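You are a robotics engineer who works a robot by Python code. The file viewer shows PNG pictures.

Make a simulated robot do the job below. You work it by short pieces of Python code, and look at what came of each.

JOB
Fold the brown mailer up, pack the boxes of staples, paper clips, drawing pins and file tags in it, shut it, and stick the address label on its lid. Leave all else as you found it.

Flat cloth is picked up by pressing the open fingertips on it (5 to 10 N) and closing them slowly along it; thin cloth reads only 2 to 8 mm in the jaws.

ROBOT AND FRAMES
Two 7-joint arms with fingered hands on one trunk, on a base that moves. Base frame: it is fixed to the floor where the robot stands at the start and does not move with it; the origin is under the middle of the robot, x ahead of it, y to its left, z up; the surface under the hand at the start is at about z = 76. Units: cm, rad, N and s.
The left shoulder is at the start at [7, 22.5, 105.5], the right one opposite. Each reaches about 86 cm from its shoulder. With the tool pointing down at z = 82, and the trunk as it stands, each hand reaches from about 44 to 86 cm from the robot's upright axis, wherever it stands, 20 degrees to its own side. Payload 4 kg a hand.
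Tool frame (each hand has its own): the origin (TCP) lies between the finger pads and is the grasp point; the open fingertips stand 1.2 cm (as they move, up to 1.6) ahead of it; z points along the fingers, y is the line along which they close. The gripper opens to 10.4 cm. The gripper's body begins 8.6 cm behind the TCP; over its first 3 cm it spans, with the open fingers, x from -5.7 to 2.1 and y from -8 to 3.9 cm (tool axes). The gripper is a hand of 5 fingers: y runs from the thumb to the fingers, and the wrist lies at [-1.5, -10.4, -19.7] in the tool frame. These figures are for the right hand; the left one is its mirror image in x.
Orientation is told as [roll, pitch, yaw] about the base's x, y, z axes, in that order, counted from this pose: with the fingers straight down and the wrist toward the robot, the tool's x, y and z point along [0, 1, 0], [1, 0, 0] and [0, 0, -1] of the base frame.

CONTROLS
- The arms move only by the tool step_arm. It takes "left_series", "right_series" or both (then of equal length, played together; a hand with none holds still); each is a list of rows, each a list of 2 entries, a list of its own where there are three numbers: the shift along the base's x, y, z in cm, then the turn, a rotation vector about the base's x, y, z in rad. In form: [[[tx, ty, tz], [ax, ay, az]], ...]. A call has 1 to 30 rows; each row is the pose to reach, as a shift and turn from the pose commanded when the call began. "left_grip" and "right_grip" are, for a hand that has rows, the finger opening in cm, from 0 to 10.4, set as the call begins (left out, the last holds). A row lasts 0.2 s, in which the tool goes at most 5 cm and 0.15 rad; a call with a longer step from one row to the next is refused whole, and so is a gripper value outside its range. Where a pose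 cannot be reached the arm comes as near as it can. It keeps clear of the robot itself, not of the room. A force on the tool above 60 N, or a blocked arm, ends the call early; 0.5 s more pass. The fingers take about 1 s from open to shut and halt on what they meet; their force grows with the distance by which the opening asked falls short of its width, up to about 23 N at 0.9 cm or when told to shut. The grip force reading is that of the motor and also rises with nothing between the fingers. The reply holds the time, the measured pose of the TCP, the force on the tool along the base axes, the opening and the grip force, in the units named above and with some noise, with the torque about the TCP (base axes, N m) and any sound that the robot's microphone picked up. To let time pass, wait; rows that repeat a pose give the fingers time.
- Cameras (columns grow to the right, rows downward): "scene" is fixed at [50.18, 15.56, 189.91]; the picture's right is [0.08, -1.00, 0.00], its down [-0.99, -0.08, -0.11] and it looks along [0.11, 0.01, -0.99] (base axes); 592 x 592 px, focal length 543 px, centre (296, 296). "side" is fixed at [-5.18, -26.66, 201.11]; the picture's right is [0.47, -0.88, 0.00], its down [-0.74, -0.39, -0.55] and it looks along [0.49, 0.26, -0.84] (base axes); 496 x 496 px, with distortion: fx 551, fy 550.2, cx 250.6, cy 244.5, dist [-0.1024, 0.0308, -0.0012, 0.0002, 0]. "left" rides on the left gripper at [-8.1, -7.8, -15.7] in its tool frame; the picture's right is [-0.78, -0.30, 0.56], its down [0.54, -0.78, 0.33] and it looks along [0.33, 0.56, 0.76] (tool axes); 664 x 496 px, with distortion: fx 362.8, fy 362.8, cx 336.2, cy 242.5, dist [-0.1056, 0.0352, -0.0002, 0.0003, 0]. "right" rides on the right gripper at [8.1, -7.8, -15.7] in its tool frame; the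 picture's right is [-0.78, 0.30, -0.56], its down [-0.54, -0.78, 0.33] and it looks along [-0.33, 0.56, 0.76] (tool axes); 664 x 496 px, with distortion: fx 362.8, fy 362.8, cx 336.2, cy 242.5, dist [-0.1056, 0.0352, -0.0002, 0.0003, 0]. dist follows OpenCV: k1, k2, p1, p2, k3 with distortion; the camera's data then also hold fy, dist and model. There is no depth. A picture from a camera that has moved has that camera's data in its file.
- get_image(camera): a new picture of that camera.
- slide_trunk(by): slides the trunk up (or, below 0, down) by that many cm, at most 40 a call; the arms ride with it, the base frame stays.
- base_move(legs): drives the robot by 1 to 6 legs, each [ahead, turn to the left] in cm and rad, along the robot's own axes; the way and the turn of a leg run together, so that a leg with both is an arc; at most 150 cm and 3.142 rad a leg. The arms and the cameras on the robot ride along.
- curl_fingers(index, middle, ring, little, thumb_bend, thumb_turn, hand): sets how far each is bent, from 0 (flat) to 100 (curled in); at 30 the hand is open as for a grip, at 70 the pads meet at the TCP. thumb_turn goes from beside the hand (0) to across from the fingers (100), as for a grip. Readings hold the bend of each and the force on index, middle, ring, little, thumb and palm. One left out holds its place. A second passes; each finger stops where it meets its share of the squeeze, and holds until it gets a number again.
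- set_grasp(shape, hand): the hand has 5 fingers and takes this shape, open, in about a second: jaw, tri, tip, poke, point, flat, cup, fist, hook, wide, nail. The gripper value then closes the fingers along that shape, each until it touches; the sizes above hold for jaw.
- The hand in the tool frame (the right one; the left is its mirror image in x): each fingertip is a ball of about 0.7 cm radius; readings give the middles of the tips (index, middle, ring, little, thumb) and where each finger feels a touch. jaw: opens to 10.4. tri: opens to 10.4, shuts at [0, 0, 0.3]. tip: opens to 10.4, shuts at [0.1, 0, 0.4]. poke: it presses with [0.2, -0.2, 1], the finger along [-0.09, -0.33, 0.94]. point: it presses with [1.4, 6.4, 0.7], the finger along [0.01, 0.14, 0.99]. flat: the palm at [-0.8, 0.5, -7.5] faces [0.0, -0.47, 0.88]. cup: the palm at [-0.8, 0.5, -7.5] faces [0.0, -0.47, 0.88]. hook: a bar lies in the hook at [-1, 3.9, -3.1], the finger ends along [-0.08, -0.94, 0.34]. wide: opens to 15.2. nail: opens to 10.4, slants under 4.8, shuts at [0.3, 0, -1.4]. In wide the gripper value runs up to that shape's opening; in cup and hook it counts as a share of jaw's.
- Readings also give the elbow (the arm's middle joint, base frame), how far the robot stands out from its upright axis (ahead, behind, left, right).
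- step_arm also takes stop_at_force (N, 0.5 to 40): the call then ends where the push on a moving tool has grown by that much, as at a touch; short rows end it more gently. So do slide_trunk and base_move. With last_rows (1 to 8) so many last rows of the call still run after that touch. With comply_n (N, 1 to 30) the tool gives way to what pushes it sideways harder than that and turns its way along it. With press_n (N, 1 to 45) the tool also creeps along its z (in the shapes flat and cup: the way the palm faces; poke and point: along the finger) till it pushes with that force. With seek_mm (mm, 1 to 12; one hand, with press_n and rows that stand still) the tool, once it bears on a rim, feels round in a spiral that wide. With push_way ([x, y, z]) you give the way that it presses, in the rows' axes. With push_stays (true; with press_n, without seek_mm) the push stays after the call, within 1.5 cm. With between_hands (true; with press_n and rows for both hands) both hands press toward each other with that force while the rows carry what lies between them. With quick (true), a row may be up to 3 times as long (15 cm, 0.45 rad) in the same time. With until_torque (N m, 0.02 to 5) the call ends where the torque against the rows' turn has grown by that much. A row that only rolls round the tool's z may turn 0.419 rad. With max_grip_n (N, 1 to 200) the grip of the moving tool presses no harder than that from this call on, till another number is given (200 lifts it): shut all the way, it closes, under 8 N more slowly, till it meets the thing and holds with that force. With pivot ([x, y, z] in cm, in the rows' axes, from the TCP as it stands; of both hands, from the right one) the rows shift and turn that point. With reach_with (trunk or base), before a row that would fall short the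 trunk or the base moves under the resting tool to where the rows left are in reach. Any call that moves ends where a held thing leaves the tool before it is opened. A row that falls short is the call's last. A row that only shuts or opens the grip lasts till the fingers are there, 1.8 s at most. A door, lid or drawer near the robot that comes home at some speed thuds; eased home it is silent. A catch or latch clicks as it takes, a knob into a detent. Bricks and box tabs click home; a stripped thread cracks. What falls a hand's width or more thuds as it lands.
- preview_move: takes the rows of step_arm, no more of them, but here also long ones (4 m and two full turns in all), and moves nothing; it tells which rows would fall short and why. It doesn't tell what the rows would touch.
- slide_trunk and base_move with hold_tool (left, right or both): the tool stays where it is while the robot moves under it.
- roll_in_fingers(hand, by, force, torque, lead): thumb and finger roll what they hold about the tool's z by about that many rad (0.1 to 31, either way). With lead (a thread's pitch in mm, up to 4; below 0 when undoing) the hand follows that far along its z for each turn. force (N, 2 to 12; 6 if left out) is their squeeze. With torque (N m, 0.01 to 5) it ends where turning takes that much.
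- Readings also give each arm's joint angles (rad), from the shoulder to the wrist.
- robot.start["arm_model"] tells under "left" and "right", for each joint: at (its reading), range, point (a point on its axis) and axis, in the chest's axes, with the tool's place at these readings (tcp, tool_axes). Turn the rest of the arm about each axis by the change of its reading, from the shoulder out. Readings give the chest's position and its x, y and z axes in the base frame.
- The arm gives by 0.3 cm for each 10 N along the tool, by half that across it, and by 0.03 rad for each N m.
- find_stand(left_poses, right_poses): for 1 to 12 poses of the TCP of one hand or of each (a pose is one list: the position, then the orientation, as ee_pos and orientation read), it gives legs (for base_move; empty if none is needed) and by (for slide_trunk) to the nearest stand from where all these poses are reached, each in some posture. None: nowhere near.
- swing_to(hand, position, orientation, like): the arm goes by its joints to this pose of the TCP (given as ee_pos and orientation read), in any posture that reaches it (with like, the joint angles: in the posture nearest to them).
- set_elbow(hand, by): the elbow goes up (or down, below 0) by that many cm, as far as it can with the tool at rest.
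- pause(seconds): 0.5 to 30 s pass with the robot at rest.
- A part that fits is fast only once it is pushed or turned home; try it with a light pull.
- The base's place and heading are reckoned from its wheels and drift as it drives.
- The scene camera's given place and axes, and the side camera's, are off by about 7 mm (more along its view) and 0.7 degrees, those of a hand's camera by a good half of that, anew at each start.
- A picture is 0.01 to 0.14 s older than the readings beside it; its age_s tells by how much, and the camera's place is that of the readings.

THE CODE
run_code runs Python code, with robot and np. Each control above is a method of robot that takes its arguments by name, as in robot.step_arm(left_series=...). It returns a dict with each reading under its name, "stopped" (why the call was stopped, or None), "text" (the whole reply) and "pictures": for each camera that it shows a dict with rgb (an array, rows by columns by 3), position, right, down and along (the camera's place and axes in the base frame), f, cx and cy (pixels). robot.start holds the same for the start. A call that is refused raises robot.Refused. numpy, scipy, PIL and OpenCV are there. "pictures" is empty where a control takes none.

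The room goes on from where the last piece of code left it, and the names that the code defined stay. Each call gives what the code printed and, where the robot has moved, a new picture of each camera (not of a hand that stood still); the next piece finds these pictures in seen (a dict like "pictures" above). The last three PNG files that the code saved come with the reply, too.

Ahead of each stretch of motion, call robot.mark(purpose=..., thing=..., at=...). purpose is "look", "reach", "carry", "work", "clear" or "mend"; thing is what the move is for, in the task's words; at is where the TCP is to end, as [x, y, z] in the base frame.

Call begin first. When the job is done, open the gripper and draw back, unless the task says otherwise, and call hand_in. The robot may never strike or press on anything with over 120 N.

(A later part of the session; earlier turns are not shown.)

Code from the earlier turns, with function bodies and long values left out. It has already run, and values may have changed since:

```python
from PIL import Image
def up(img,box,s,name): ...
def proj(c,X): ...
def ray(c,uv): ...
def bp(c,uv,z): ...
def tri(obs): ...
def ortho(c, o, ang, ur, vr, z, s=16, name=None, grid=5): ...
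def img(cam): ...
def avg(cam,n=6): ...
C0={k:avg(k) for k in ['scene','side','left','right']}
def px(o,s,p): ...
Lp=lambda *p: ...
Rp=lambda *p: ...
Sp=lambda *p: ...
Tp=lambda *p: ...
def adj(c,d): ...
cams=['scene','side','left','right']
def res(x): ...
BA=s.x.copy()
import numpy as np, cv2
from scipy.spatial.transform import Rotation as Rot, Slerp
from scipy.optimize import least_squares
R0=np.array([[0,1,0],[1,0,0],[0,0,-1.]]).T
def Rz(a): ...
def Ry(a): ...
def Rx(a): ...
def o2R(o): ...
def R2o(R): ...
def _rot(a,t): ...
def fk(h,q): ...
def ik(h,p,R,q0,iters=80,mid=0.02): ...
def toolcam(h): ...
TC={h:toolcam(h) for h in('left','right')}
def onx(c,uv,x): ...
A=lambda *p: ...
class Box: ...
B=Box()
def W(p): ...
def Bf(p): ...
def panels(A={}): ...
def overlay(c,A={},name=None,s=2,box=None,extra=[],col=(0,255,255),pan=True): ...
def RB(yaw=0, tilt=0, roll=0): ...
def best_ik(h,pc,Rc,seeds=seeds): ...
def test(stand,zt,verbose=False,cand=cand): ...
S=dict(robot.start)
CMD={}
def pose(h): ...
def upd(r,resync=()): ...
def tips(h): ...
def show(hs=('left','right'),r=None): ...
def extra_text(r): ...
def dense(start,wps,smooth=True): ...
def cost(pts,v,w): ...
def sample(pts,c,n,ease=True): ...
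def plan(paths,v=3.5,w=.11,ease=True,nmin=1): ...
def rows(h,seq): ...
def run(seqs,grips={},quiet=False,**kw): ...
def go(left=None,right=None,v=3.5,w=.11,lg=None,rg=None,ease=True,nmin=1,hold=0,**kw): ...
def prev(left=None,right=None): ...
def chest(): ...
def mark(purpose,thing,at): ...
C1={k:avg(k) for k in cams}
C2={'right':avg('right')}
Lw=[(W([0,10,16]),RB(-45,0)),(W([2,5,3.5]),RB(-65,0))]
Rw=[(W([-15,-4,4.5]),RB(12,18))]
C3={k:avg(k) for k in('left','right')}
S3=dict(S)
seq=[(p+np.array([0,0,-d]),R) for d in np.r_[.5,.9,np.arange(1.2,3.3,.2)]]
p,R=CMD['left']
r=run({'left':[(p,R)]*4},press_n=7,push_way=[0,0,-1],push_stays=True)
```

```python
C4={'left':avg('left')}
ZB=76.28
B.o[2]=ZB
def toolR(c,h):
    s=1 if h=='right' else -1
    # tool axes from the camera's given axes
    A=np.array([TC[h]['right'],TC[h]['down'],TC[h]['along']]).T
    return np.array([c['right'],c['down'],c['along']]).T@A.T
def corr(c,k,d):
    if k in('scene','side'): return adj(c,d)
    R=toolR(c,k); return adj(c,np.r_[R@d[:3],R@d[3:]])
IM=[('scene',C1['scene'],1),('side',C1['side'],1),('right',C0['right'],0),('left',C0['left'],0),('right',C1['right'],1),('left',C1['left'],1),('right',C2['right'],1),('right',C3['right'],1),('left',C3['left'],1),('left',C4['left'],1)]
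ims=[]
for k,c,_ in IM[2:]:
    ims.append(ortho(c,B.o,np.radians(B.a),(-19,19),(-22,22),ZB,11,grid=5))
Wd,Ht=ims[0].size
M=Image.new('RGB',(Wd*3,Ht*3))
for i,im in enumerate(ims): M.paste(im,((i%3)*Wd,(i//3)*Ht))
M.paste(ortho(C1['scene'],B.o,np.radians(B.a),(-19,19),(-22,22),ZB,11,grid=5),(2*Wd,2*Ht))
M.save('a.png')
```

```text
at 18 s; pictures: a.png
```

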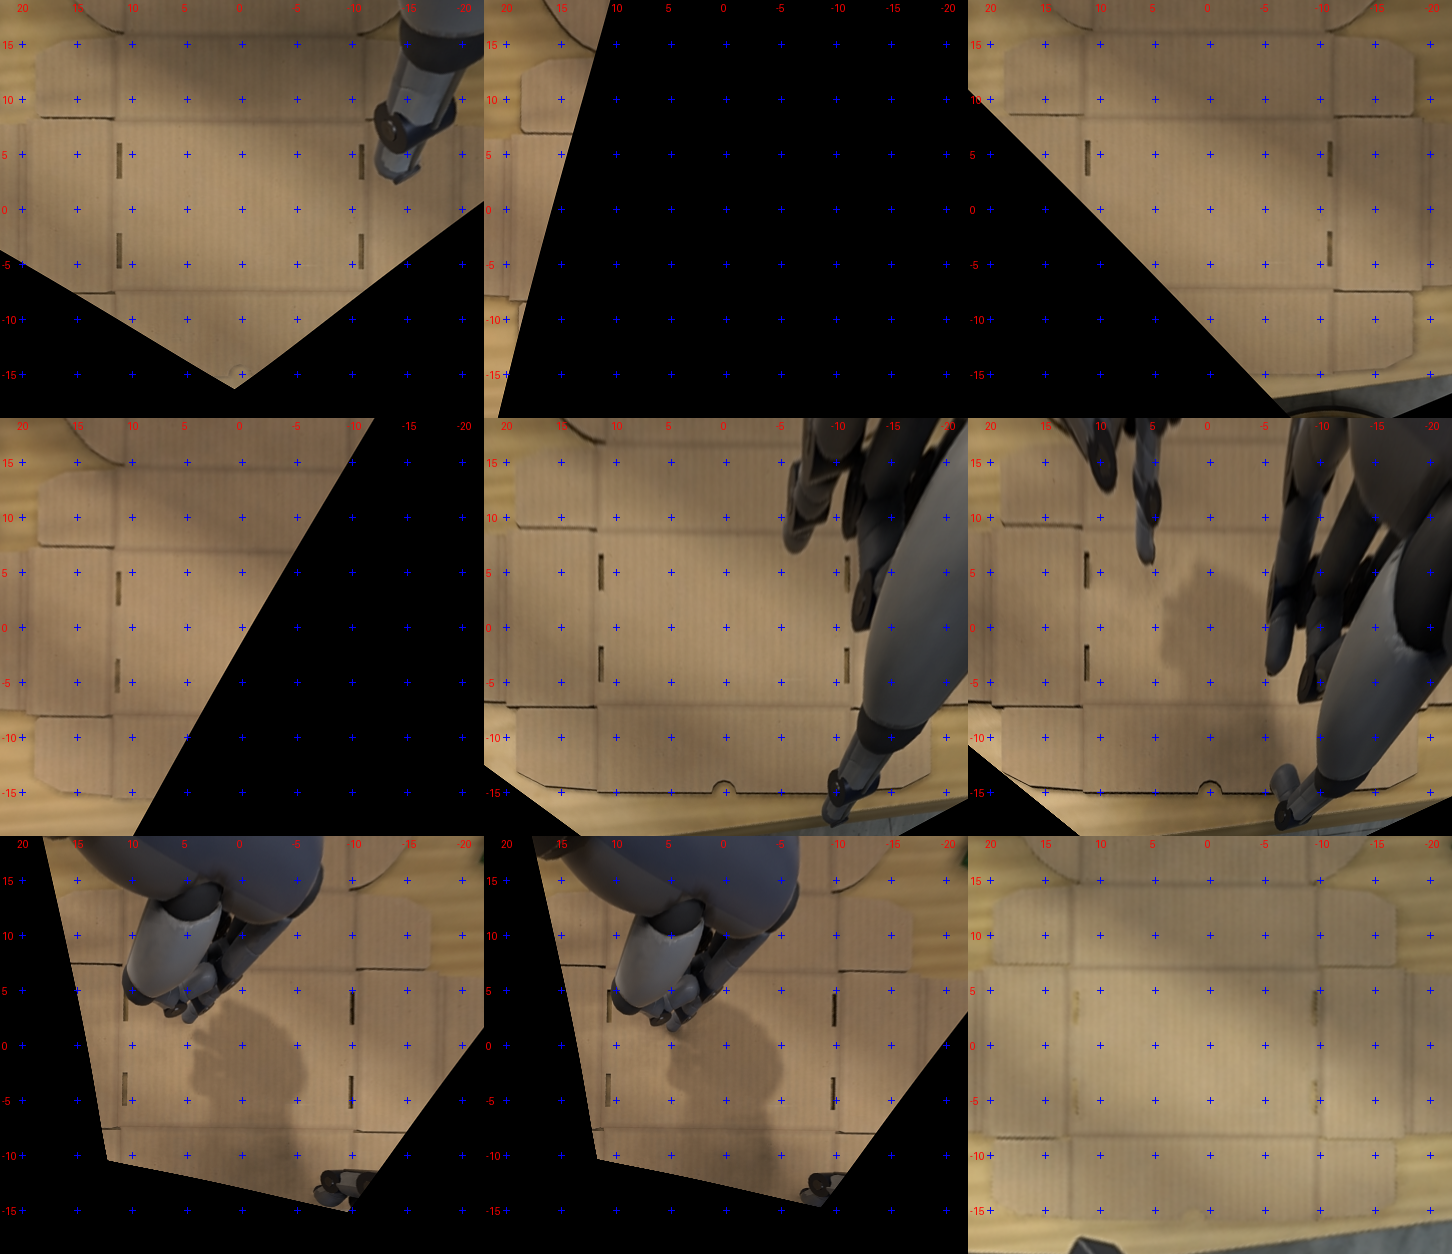

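```python
def patch(c,X,half,s=16,z=None):
    n=int(2*half*s); g=(np.arange(n)+.5)/s-half
    P=X+(-g[:,None,None])*Rz(B.a)[:,0]+(-g[None,:,None])*Rz(B.a)[:,1]
    d=P-c['position']
    if ((d@c['along'])<.6*np.linalg.norm(d,axis=-1)).any(): return None
    uv=(proj(c,P)-.5).astype(np.float32); h,w=c['rgb'].shape[:2]
    if uv.min()<0 or uv[...,0].max()>w-1 or uv[...,1].max()>h-1: return None
    return cv2.remap(np.ascontiguousarray(c['rgb']),uv[...,0],uv[...,1],cv2.INTER_CUBIC).astype(np.float32)
def hp(p):
    g=np.log(p.mean(-1)+20); g=cv2.GaussianBlur(g,(0,0),1.6); g=g-cv2.GaussianBlur(g,(0,0),10)
    return np.tanh(g/.08).astype(np.float32)
def brown(p): return ((p[...,0]-p[...,2])>8).mean()
KP=[(su*4.2,sv*11) for su in(1,-1) for sv in(1,-1)]+[(su*7.7,sv*11.5) for su in(1,-1) for sv in(1,-1)]+[(su*7.7,sv*18.6) for su in(1,-1) for sv in(1,-1)]+[(15.4,10.9),(15.4,-10.9),(-14.6,0),(30,10.4),(30,-10.4),(-15,11.3),(-15,-11.3),(4.2,27.5),(-4.2,27.5),(4.2,-27.5),(-4.2,-27.5),(27,17),(27,-17),(22.5,17),(22.5,-17),(13.5,18.3),(13.5,-18.3),(-13.5,18.3),(-13.5,-18.3)]
def match(IM,CAL,odo,rng=1.3):
    cs=[camfix(k,c,e,CAL,odo) for k,c,e in IM]; obs=[]
    order=[2,4,5,3,0]
    for j,kp in enumerate(KP):
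        X=W([*kp,0]); ref=None
        for i in order:
            p=patch(cs[i],X,1.9)
            if p is not None and brown(p)>.97: ref=hp(p); break
        if ref is None: continue
        for i,c in enumerate(cs):
            p=patch(c,X,1.9+rng)
            if p is None or brown(p)<.9: continue
            m=cv2.matchTemplate(hp(p),ref,cv2.TM_CCOEFF_NORMED); _,mx,_,(x,y)=cv2.minMaxLoc(m)
            if mx<.55 or min(x,y)<1 or max(x,y)>m.shape[0]-2: continue
            dx=x+.5*(m[y,x-1]-m[y,x+1])/(m[y,x-1]-2*mx+m[y,x+1]); dy=y+.5*(m[y-1,x]-m[y+1,x])/(m[y-1,x]-2*mx+m[y+1,x])
            c0=(m.shape[0]-1)/2
            Y=W([kp[0]-(dy-c0)/16,kp[1]-(dx-c0)/16,0]); obs.append((j,i,proj(c,Y),mx))
    return obs
def camfix(k,c,e,CAL,odo):
    c=corr(c,k,CAL[k])
    if e==0:
        R=Rz(np.degrees(odo[2])); c=dict(c); c['position']=R@c['position']+[odo[0],odo[1],0]
        for a in('right','down','along'): c[a]=R@c[a]
    return c
CAL={k:BA[6*i:6*i+6].copy() for i,k in enumerate(cams)}
for k in('left','right'): CAL[k]=np.r_[R0.T@CAL[k][:3],R0.T@CAL[k][3:]]
for k in cams: CAL[k][:3]+= (np.array([0,0,.8]) if k in('scene','side') else np.array([0,0,-.8]))
odo=np.zeros(3)
for it in range(3):
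    obs=match(IM,CAL,odo,1.3 if it==0 else .6)
    def res(x):
        C={k:x[6*i:6*i+6] for i,k in enumerate(cams)}; od=x[24:27]; r=[]
        cs=[camfix(k,c,e,C,od) for k,c,e in IM]
        for k in cams:
            s_=1 if k in('scene','side') else .55
            r+=list(C[k][:3]/(.6*s_))+list(C[k][3:]/(.009*s_))
        r+=list(od/[.2,.2,.005]); r+=list(x[27:]/3)
        for j,i,uv,mx in obs:
            Y=Bf(bp(cs[i],uv,ZB)); r+=list((Y[:2]-KP[j]-x[27+2*j:29+2*j])/.1)
        return np.array(r)
    x0=np.r_[np.concatenate([CAL[k] for k in cams]),odo,np.zeros(2*len(KP))]
    s=least_squares(res,x0,loss='soft_l1',max_nfev=15)
    CAL={k:s.x[6*i:6*i+6] for i,k in enumerate(cams)}; odo=s.x[24:27]
    rr=res(s.x)[27+2*len(KP):]; print(len(obs),'median',np.median(np.abs(rr))*.1,'90%',np.percentile(np.abs(rr),90)*.1,[sum(o[1]==i for o in obs) for i in range(len(IM))])
for k in cams: print(k,np.round(CAL[k],4))
print(odo)
ims=[ortho(camfix(k,c,e,CAL,odo),B.o,np.radians(B.a),(-19,19),(-22,22),ZB,11,grid=5) for k,c,e in IM if True]
M=Image.new('RGB',(Wd*3,Ht*3))
for i,im in enumerate(ims[:3]+ims[4:]): M.paste(im,((i%3)*Wd,(i//3)*Ht))
M.save('a.png')
```

```text
136 median 0.029022783016777493 90% 0.1053977529477517 [25, 21, 13, 5, 19, 15, 14, 7, 8, 9]
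147 median 0.030680402987708168 90% 0.10305341285515812 [25, 21, 14, 6, 20, 16, 17, 10, 9, 9]
147 median 0.03291812482975272 90% 0.10117852970910818 [25, 21, 14, 6, 20, 16, 17, 10, 9, 9]
scene [ 0.2605 -0.0856  0.8325 -0.0112  0.0031  0.    ]
side [-0.011  -0.0814  0.5362  0.0051 -0.0038 -0.0012]
left [-0.2517 -0.3071 -1.1148 -0.0058 -0.0028 -0.0102]
right [-1.023e-01 -3.454e-01  5.380e-02  5.400e-03 -1.000e-04  5.000e-04]
[ 0.1614736  -0.02079876  0.00114946]
at 18 s; pictures: a.png
```

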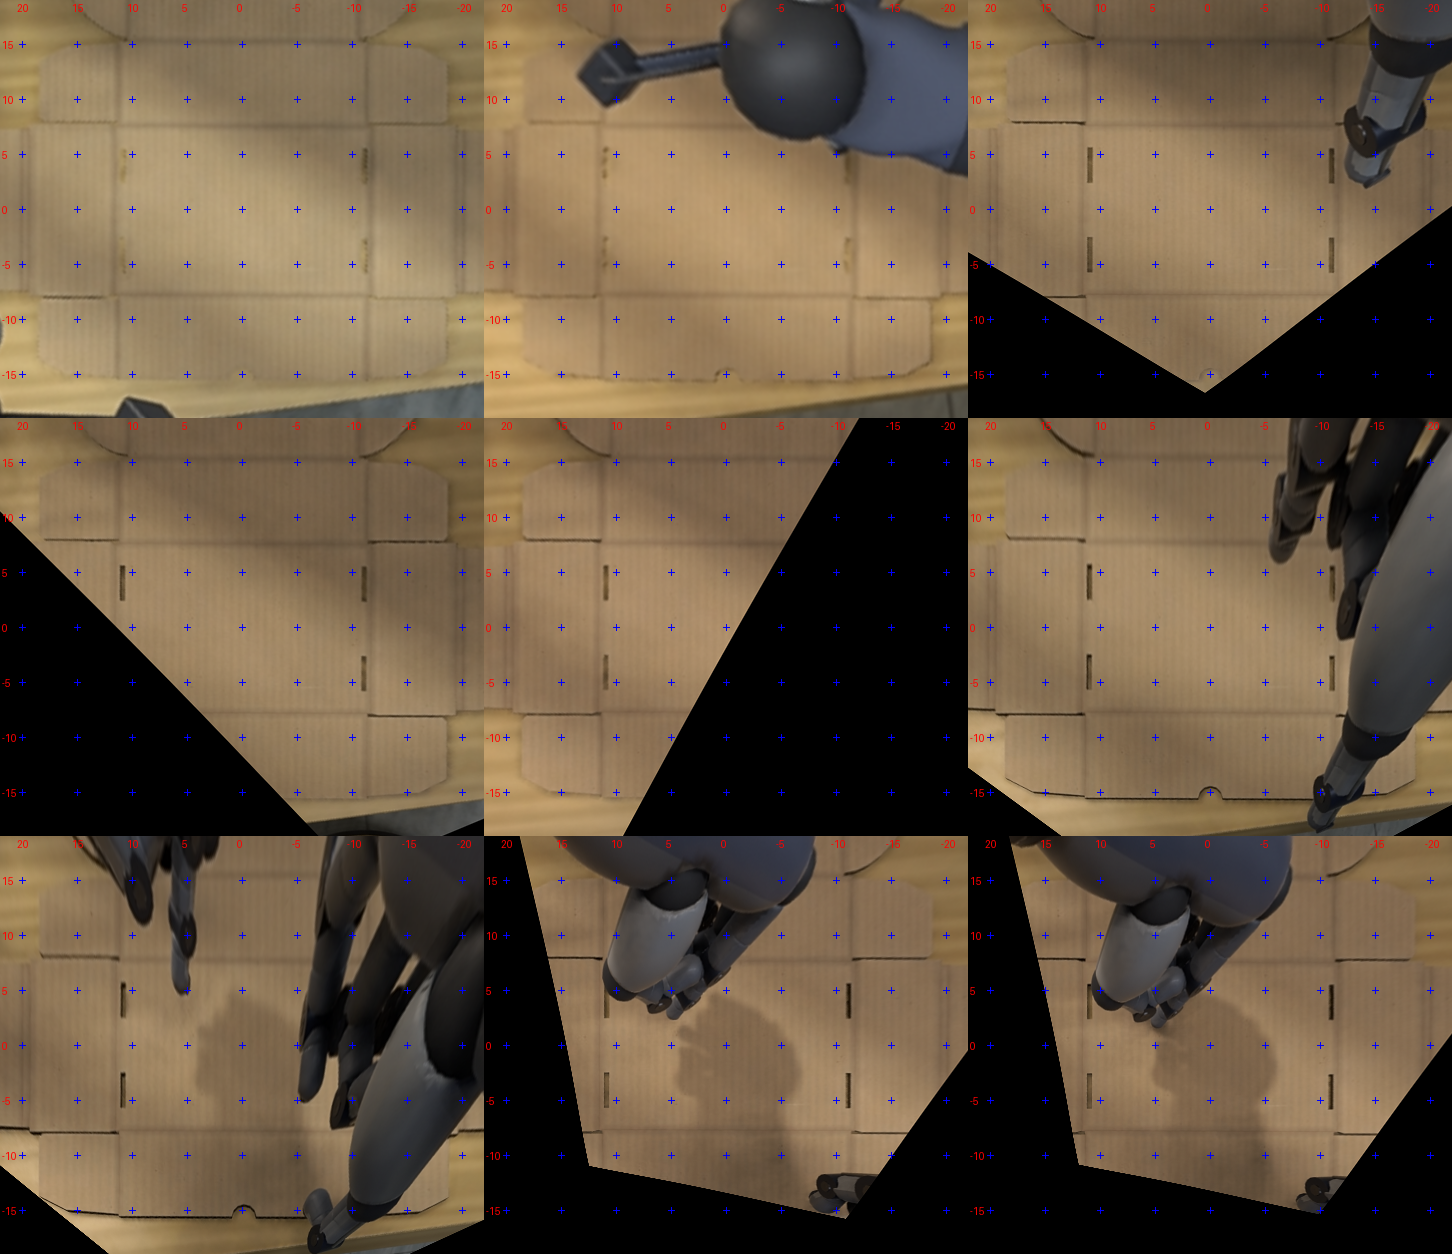

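```python
TCc={h:adj(TC[h],CAL[h]) for h in TC}
def cam(k,n=4): return corr(avg(k,n),k,CAL[k])
for h in TC: print(h,np.round(proj(TCc[h],np.array(robot.start[h+'_fingertips'])[[0,4]]),1).tolist())
print(A(382,300),A(130,1110),px((150,160),4,(705,262)),px((150,160),4,(950,1045)))
print(proj(TCc['right'],np.array(S3['right_fingertips'])[[0,4]]))
for n,uv,x in[('ttip',(270+388/6,200+912/6),.16),('tIP side',(316,396),1.0),('tMCP',(388,391),0),('nailcorner',(270+275/6,200+900/6),.7),('itip',(270+575/6,200+292/6),0.04),('iDIP side',(270+615/6,200+100/6),.8),('inail',(270+502/6,200+322/6),.5)]:
    print(n,np.round(onx(TCc['right'],uv,x),2))
c=cam('left'); up(c['rgb'],(560,0,664,60),10,'a.png')
c=cam('right'); up(c['rgb'],(270,60,400,150),10,'b.png')
```

```text
left [[326.7, 227.7], [382.5, 419.7]]
right [[353.3, 214.6], [295.0, 411.3]]
[355.5 215. ] [292.5 417.5] [326.25 225.5 ] [387.5  421.25]
[[363.97440512 248.78270265]
 [331.36339128 347.40114302]]
ttip [ 0.16 -3.26 -1.99]
tIP side [ 1.   -5.55 -3.15]
tMCP [ 0.   -4.99 -5.96]
nailcorner [ 0.7  -3.33 -1.25]
itip [ 0.04  2.78 -1.56]
iDIP side [ 0.8   4.04 -2.54]
inail [ 0.5   2.24 -1.29]
at 18 s; pictures: a.png, b.png
```

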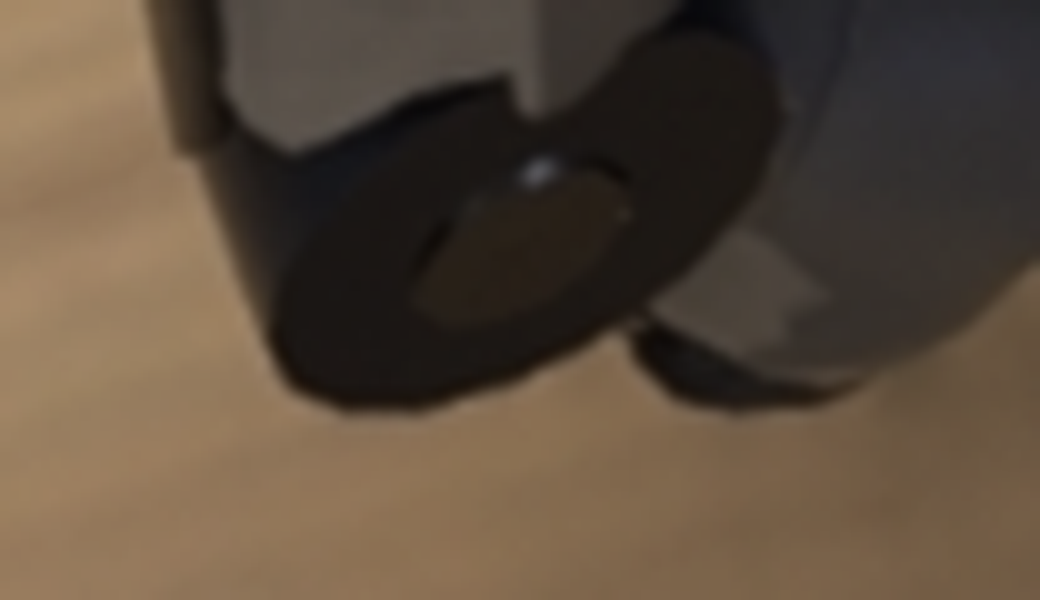

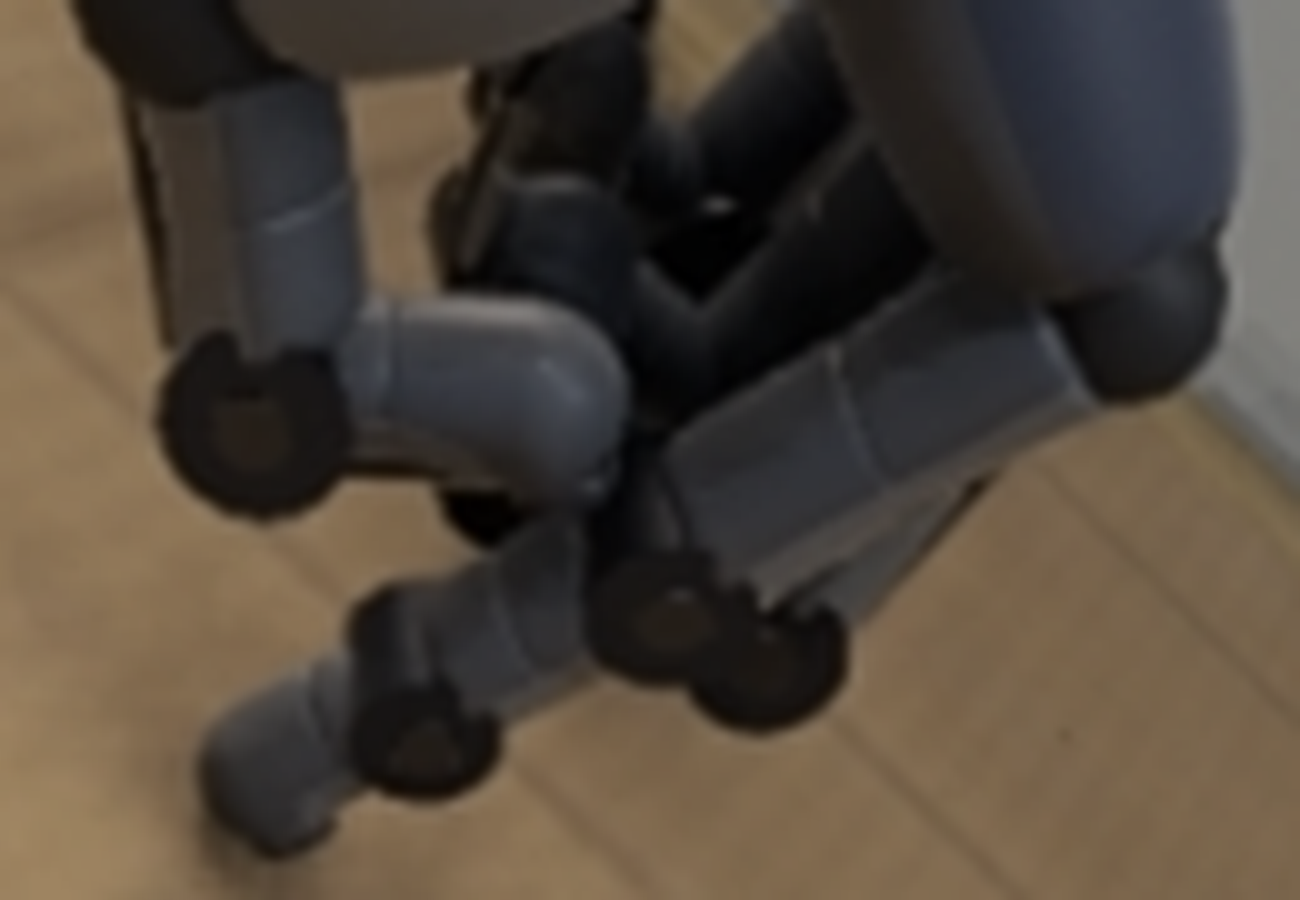

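```python
def at(h,local,P,R): return (np.asarray(P,float)-R@np.asarray(local,float),R)
def touch_pts(r,h):
    for l in r['text'].split('\n'):
        if l.startswith(h+'_touch'): return l
NT=np.array([0.16,-2.81,-0.66])
R=RB(8,6)
mark('reach','brown mailer front wall',at('right',NT,W([-16.3,-3.5,-.2]),R)[0])
r=go(right=[at('right',NT,W([-16.3,-3.5,.6]),R)],v=1.5,nmin=3)
seq=[at('right',NT,W([-16.3,-3.5,z]),R) for z in np.arange(.45,-.8,-.12)]
r=run({'right':seq},stop_at_force=1.5)
show(); p,R_=pose('right'); print(Bf(p+R_@NT),Bf(tips('right')[[0,4]]),S['right_fingertips'][4])
```

```text
> ['left_still pressing with: 7', 'left_touch: [[-0.53, 0.38, 1.1], -, -, -, -]', "right joints allow a turn about the tool's z of: [0.698, -4.538]"]
  > ['left_still pressing with: 7', 'left_touch: [[-0.59, -0.25, 0.96], -, -, -, -]', "right joints allow a turn about the tool's z of: [0.698, -4.538]", "stopped in row 10 (right hand): the force on the tool changed by as much as was asked; the commanded pose now lies on the row's line, as far along as the tool got"]
left box [2.02 4.92 0.92] rpy [ -0.2   0.  -64.9] err [-0.04  0.   -0.2 ] F(box) [ 2.4 -0.4  3. ] w 0.03 ff [3.9, 0.1, 0.0, 0.1, 0.1, 0.0] q [ 0.79  0.43 -0.81  1.28  1.25 -1.18 -0.8 ]
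right box [-13.41  -3.26  -0.71] rpy [-0.1 -6.1  8. ] err [0. 0. 0.] F(box) [-0.1  0.2  0.2] w 4.34 ff [0.0, 0.1, 0.1, 0.0, 0.2, 0.1] q [ 0.47  0.2  -1.24  1.9  -0.2  -1.61  1.22]
t 21.0 stopped: stopped in row 10 (right hand): the force on the tool changed by as much as was asked; the commanded pose now lies on the row's line, as far along as the tool got
[-16.26570889  -3.49881718  -0.35116636] [[-10.75059901  -2.83948902   0.95380467]
 [-16.53839436  -3.53645427   0.5346813 ]] [0.16, -2.99, -1.57]
at 21 s; pictures: scene, right, side
```

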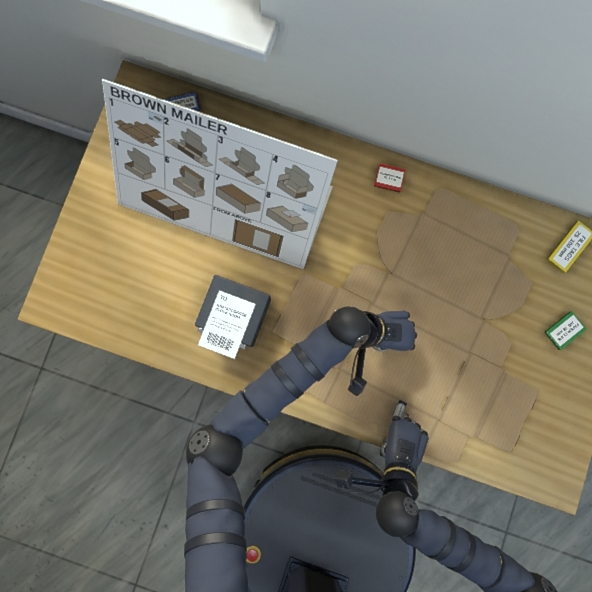

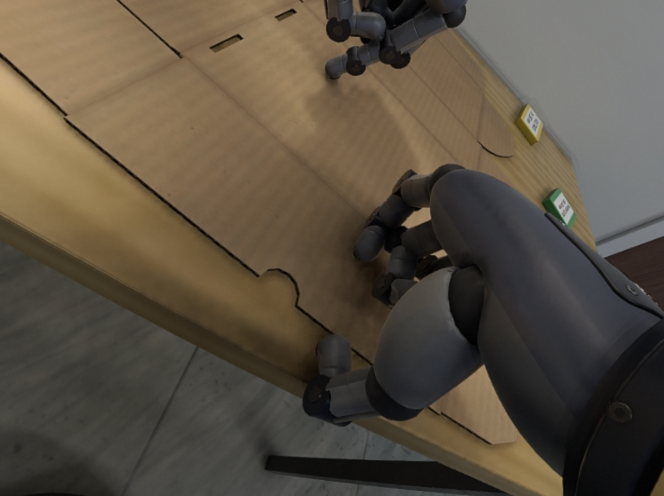

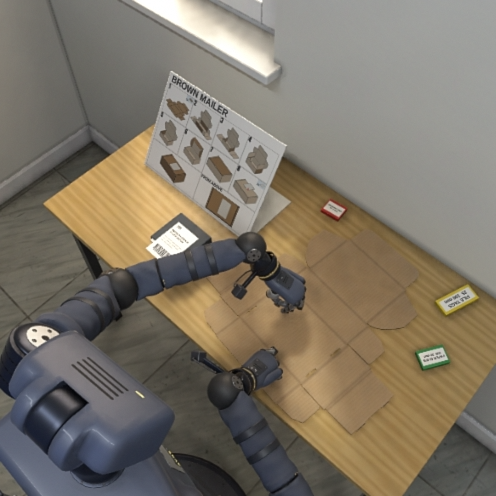

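```python
p,R_=pose('right'); P0=Bf(p+R_@NT)
mark('work','brown mailer front wall',p+Rz(B.a)@[1.3,0,0])
seq=[at('right',NT,W(P0+[0,0,-.03]),RB(8,7)),at('right',NT,W(P0+[0,0,-.05]),RB(8,8))]+[at('right',NT,W(P0+[d,0,-.05]),RB(8,8)) for d in np.arange(.15,1.25,.15)]
r=run({'right':seq+[seq[-1]]*2},press_n=2,push_way=[0,0,-1])
show(); p,R_=pose('right'); print(Bf(p+R_@NT),Bf(tips('right')[[0,4]]),S['right_fingertips'][4],S['left_fingertips'][0])
c=cam('right'); up(c['rgb'],(220,230,420,430),6,'a.png')
```

```text
> ['left_mean force: [1.2, 2.0, 8.55]', 'left_still pressing with: 7', 'left_touch: [[-0.39, 0.76, 1.25], -, -, -, -]', 'right_mean force: [-4.28, 0.6, 1.95]', 'right_touch: [-, -, -, -, [-0.26, -2.81, -0.63]]', "right joints allow a turn about the tool's z of: [0.698, -4.538]"]
left box [1.99 5.11 1.26] rpy [  0.1  -0.1 -64.8] err [-0.07  0.2   0.14] F(box) [0.6 1.7 7.4] w 0.03 ff [7.5, 0.0, 0.1, 0.1, 0.1, 0.1] q [ 0.79  0.44 -0.81  1.28  1.25 -1.18 -0.79]
right box [-12.33  -3.23  -0.61] rpy [-0.1 -7.9  8.1] err [0. 0. 0.] F(box) [-4.8 -2.1  2.6] w 4.38 ff [0.0, 0.1, 0.2, 0.0, 5.4, 0.1] q [ 0.48  0.21 -1.24  1.88 -0.22 -1.58  1.22]
t 23.9 stopped: None
[-15.1966712   -3.47329896  -0.34298372] [[ -9.72637282  -2.81474354   1.13898811]
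 [-15.49723855  -3.51518489   0.53360332]] [0.16, -2.99, -1.57] [-0.08, 0.47, 0.36]
at 24 s; pictures: scene, right, left, side, a.png
```

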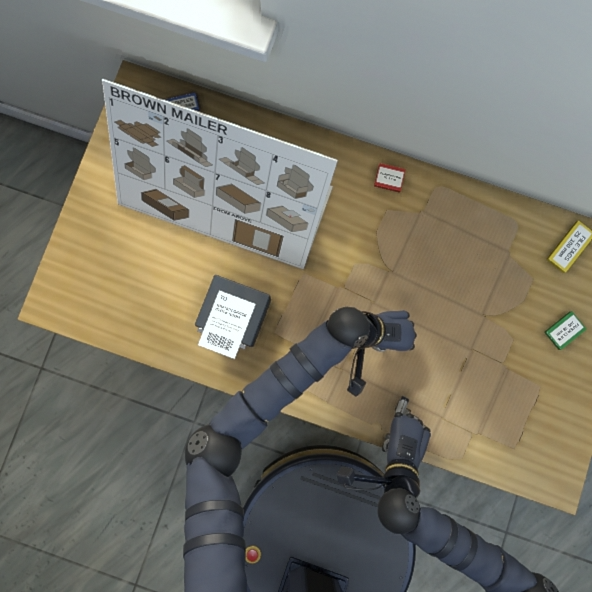

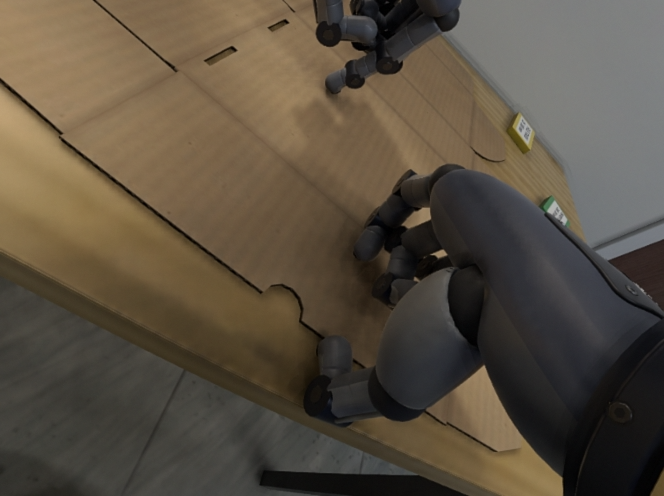

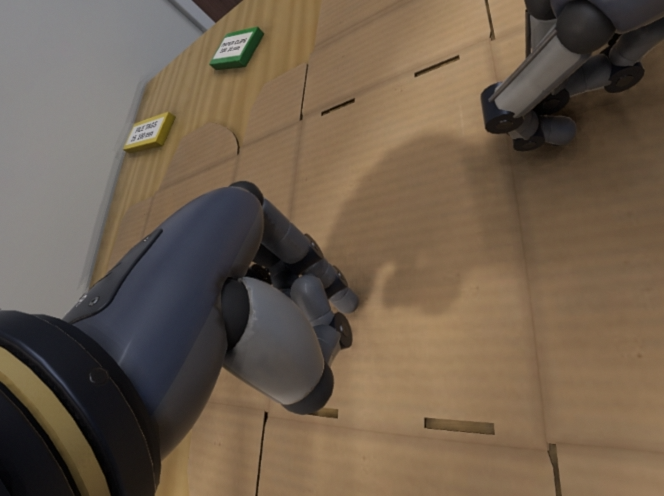

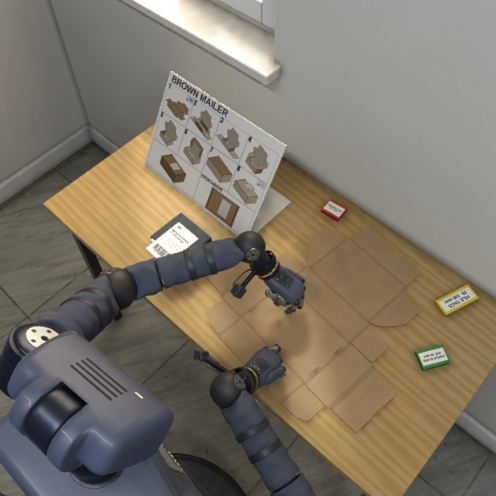

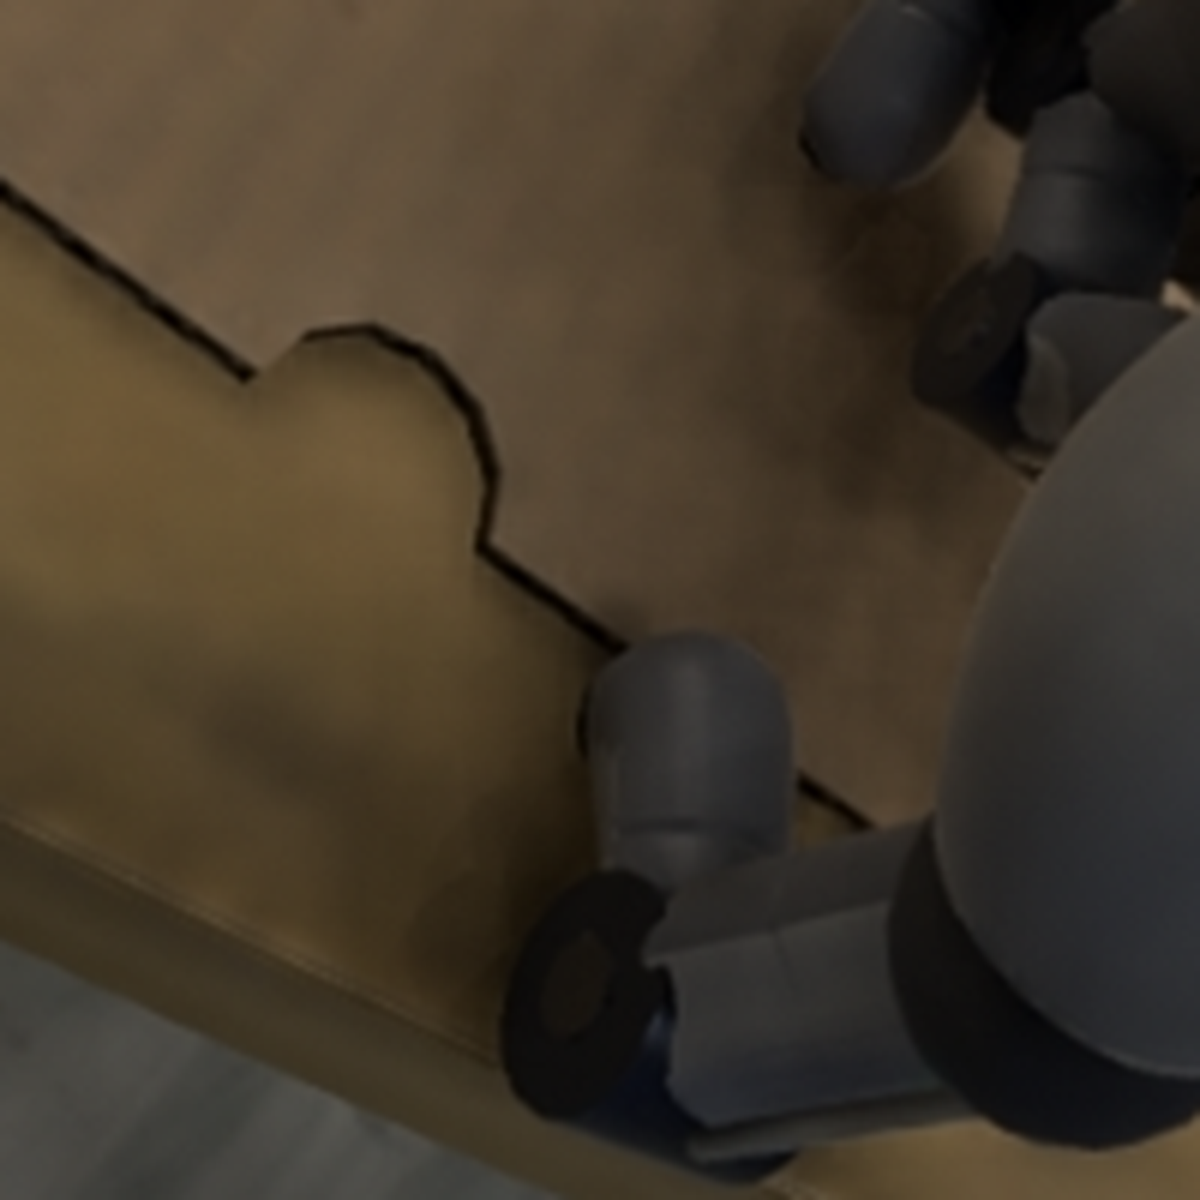

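```python
REF={}
cs=[camfix(k,c,e,CAL,odo) for k,c,e in IM]
for kp in KP:
    for i in [2,4,5,3,0]:
        p=patch(cs[i],W([*kp,0]),1.9)
        if p is not None and brown(p)>.97: REF[kp]=hp(p); break
B0=(B.o.copy(),B.a)
def locate(cl,kps=KP[:4],rng=1.3,apply=True,thr=.6):
    a=[];b=[]
    for c in cl:
        for kp in kps:
            p=patch(c,W([*kp,0]),1.9+rng)
            if p is None or brown(p)<.8: continue
            m=cv2.matchTemplate(hp(p),REF[kp],cv2.TM_CCOEFF_NORMED); _,mx,_,(x,y)=cv2.minMaxLoc(m)
            if mx<thr or min(x,y)<1 or max(x,y)>m.shape[0]-2: continue
            c0=(m.shape[0]-1)/2; a.append(kp); b.append([kp[0]-(y-c0)/16,kp[1]-(x-c0)/16])
    a=np.array(a,float);b=np.array(b)
    if len(a)<2: print('too few',a,b); return
    f=lambda x:((a@Rz(x[2])[:2,:2].T+x[:2])-b).ravel()
    s=least_squares(f,np.zeros(3),loss='soft_l1',f_scale=.1)
    print('locate n',len(a),'shift',np.round(s.x,2),'res',np.round(np.abs(f(s.x)).max(),2))
    if apply: B.o=W([s.x[0],s.x[1],0]); B.a+=s.x[2]
locate([cam('scene'),cam('left'),cam('right')],KP[:12])
p,R_=pose('right'); P0=Bf(p+R_@NT); print(P0,B.o,B.a)
yaw0=Rot.from_matrix(Rz(-B.a)@R_@R0.T).as_euler('xyz',degrees=True)[2]
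def fw(th,rad=None):
    d=P0-np.array([-7.7,P0[1],-.1]); r0=np.hypot(d[0],d[2]); a0=np.degrees(np.arctan2(d[2],-d[0])); r_=r0-.05 if rad is None else rad
    a=np.radians(a0+th); return np.array([-7.7-r_*np.cos(a),P0[1],-.1+r_*np.sin(a)])
mark('work','brown mailer front wall',at('right',NT,W(fw(30)),RB(yaw0,0))[0])
seq=[at('right',NT,W(fw(th)),RB(yaw0,8-th*.27)) for th in[1.5,3,5.5,9,13,18,23,27,30]]
r=run({'right':seq})
show()
```

```text
locate n 10 shift [ 0.54 -0.28  1.19] res 0.2
[-15.80046385  -2.86568302  -0.34298372] [51.13910724 -9.18373787 76.28      ] -21.00884176390801
  > ['left_still pressing with: 7', 'left_touch: [[-0.55, 0.51, 1.07], -, -, -, -]', "right joints allow a turn about the tool's z of: [0.524, -4.189]"]
left box [1.57 5.24 1.14] rpy [ -0.   -0.2 -66.1] err [-0.06  0.08  0.02] F(box) [ 1.1 -0.9  6.1] w 0.03 ff [6.9, 0.1, 0.0, 0.0, 0.0, 0.0] q [ 0.79  0.43 -0.81  1.28  1.25 -1.18 -0.8 ]
right box [-12.06  -2.56   3.08] rpy [ 0.4 -0.2  6.9] err [-0.08  0.13  0.03] F(box) [-0.6 -0.2  0.2] w 4.4 ff [0.0, 0.0, 0.1, 0.0, 0.0, 0.0] q [ 0.54  0.16 -1.11  1.9  -0.02 -1.7   1.1 ]
t 26.2 stopped: None
at 26 s; pictures: scene, right, side
```

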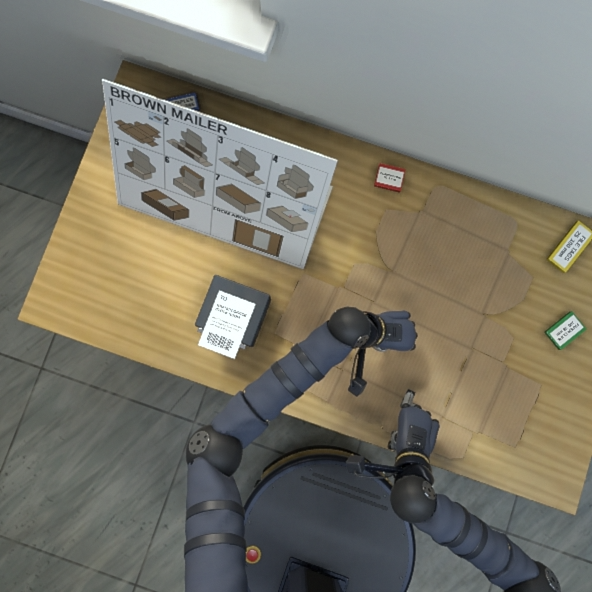

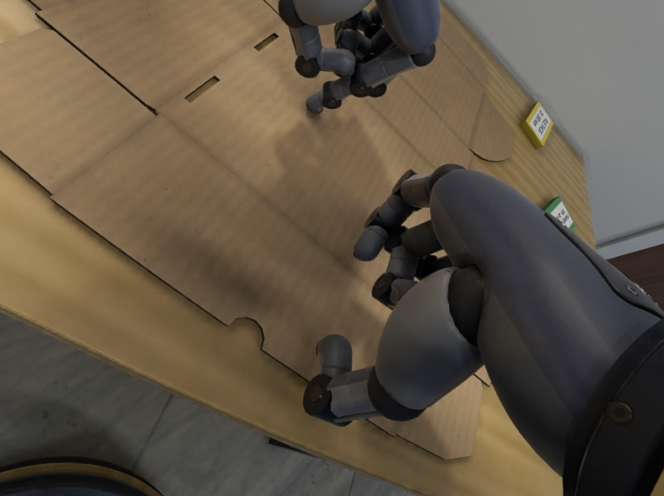

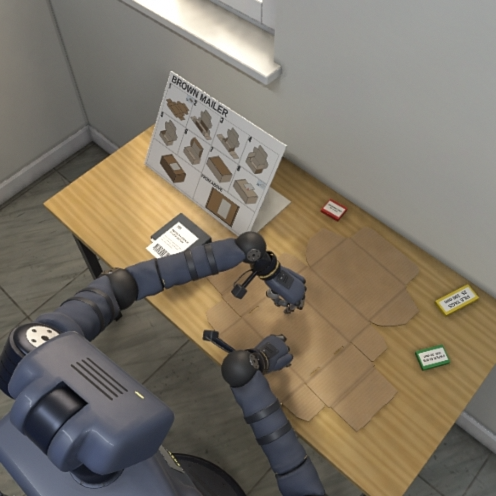

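```python
cr=cam('right');cl=cam('left')
locate([cam('scene'),cl,cr],KP[:6])
overlay(cr,{},'a.png',2,(0,0,520,496))
overlay(cl,{},'b.png',2)
```

```text
locate n 5 shift [ 0.15 -0.08  0.36] res 0.14
at 26 s; pictures: a.png, b.png
```

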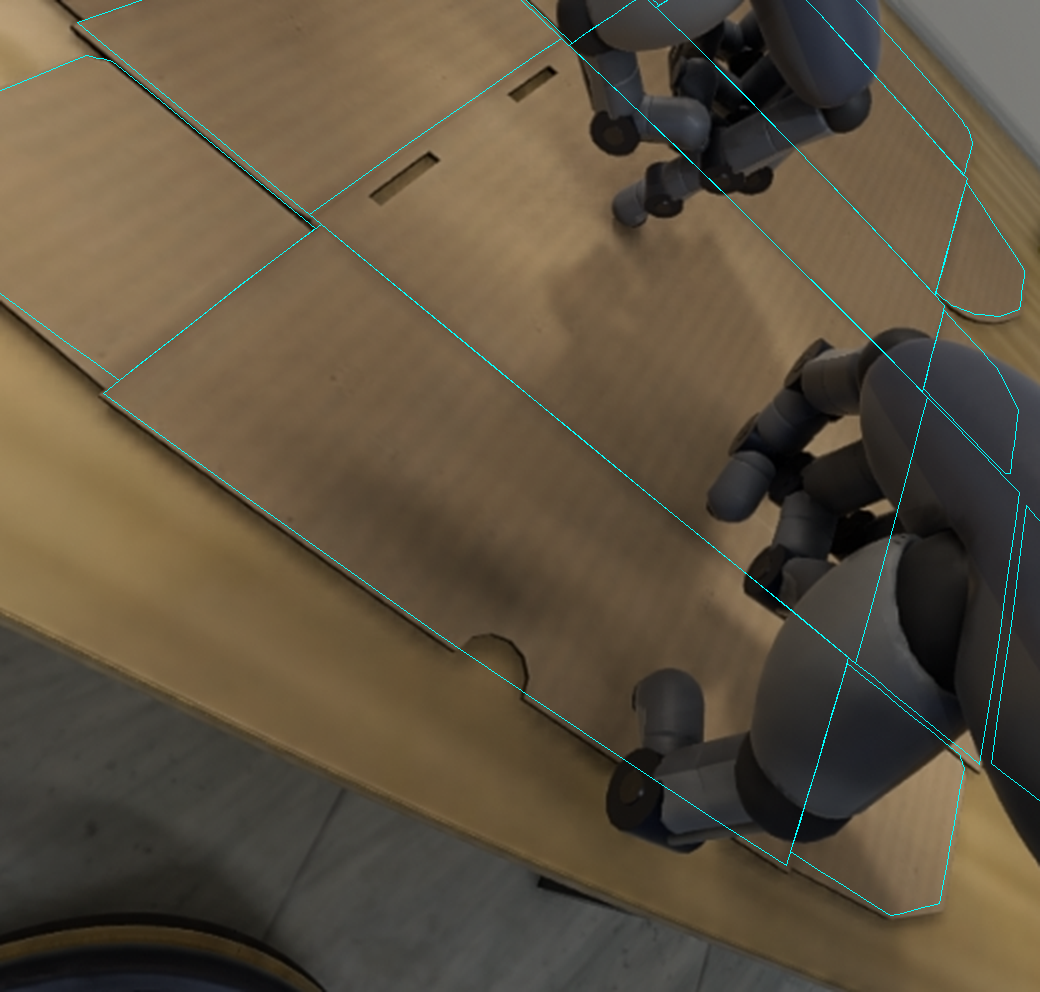

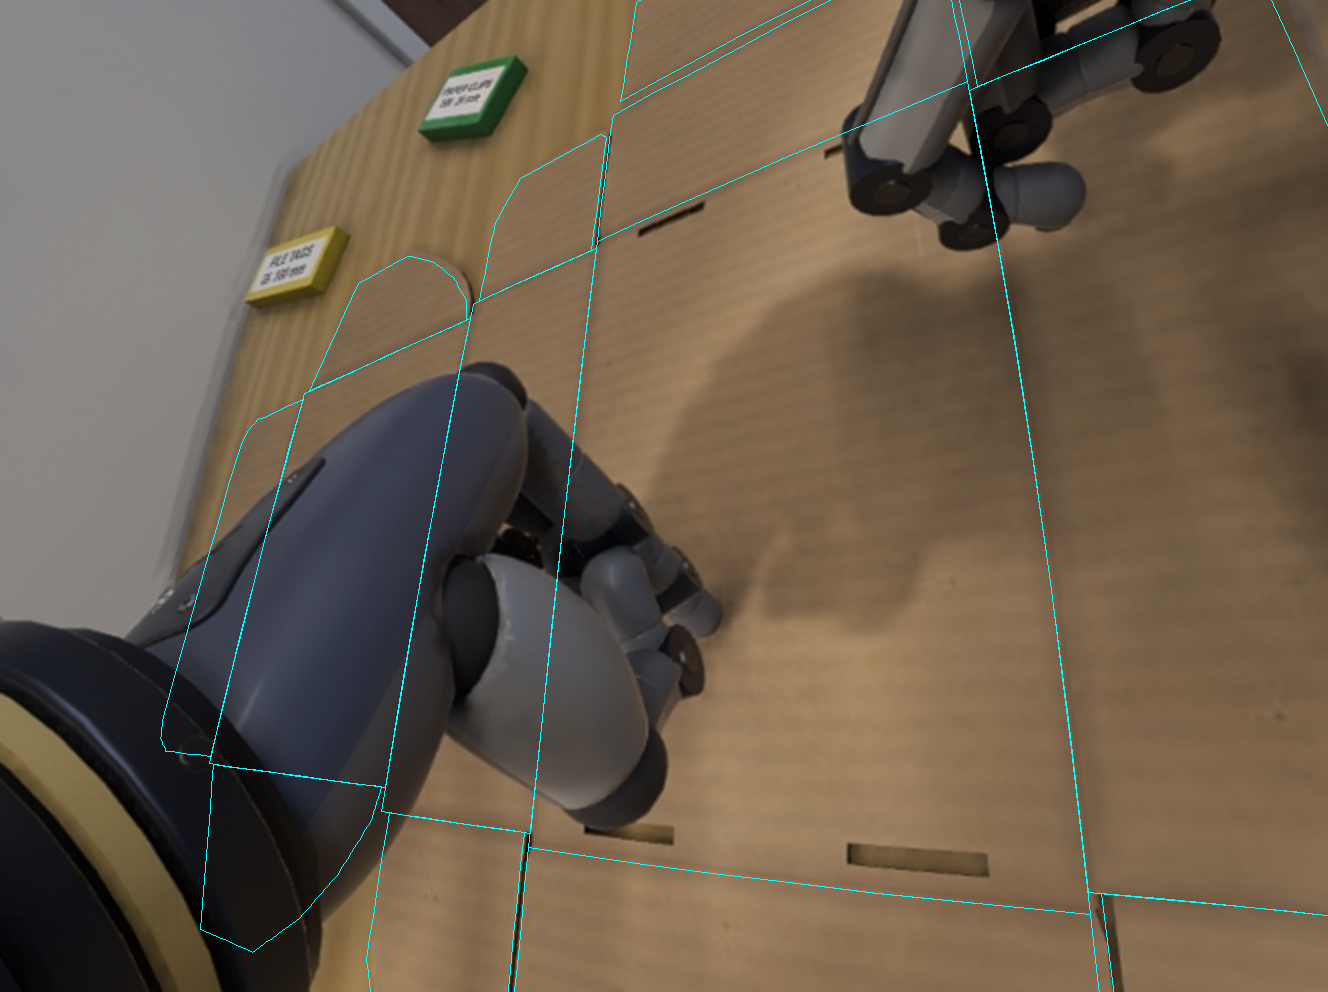

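```python
def ypr(h):
    p,R=pose(h); o=Rot.from_matrix(Rz(-B.a)@R@R0.T).as_euler('xyz',degrees=True); return o[2],-o[1],o[0]
LT=np.array([-.2,.45,.45])
mark('mend','brown mailer base',W([1.5,5,1.2]))
pl,Rl=pose('left'); tipL=tips('left')[0]; print(Bf(tipL))
yl=ypr('left')[0]
tb=Bf(tipL)
Lw=[at('left',LT,W([tb[0],tb[1],1.15]),RB(yl,8)),at('left',LT,W([tb[0],tb[1]-1,1.3]),RB(yl-3,18)),at('left',LT,W([tb[0],tb[1]-1.5,.85]),RB(yl-4,24))]
Rw=[at('right',NT,W([-16.2,-2.9,1.2]),RB(4,7)),at('right',NT,W([-16.2,-2.9,-.15]),RB(3,8))]
r=go(left=Lw,right=Rw,v=1.2,w=.08)
p,R=CMD['left']
r=run({'left':[(p,R)]*6},press_n=13,push_way=[0,0,-1],push_stays=True)
show(); print(S['left_fingertips'][0],Bf(tips('left')[0]))
```

```text
[1.32011059 5.17146456 0.83024139]
  > ['left_touch: [[-0.4, -0.06, 0.96], -, -, -, -]', "left joints allow a turn about the tool's z of: [1.92, -2.618]", "right joints allow a turn about the tool's z of: [0.698, -4.712]"]
  > ['left_mean force: [0.05, 3.93, 11.05]', 'left_still pressing with: 13', 'left_touch: [[-0.49, 0.3, 1.13], -, -, -, -]', 'right_mean force: [0.02, -0.11, 0.06]', "left joints allow a turn about the tool's z of: [1.745, -2.618]"]
left box [1.11 4.57 0.81] rpy [  0.2 -24.3 -70.5] err [0. 0. 0.] F(box) [-1.6  2.9  8.4] w 0.03 ff [12.5, 0.1, 0.0, 0.1, 0.0, 0.1] q [ 0.61  0.43 -0.58  1.19  1.64 -1.09 -1.28]
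right box [-13.29  -2.87  -0.43] rpy [-0.1 -8.1  3.2] err [ 0.03  0.04 -0.02] F(box) [ 0.2  0.2 -0.7] w 4.41 ff [0.0, 0.0, 0.0, 0.1, 0.1, 0.1] q [ 0.47  0.19 -1.24  1.88 -0.25 -1.63  1.25]
t 29.6 stopped: None
[-0.21, 0.03, 0.31] [0.96957116 4.35404529 0.53921966]
at 30 s; pictures: scene, right, left, side
```

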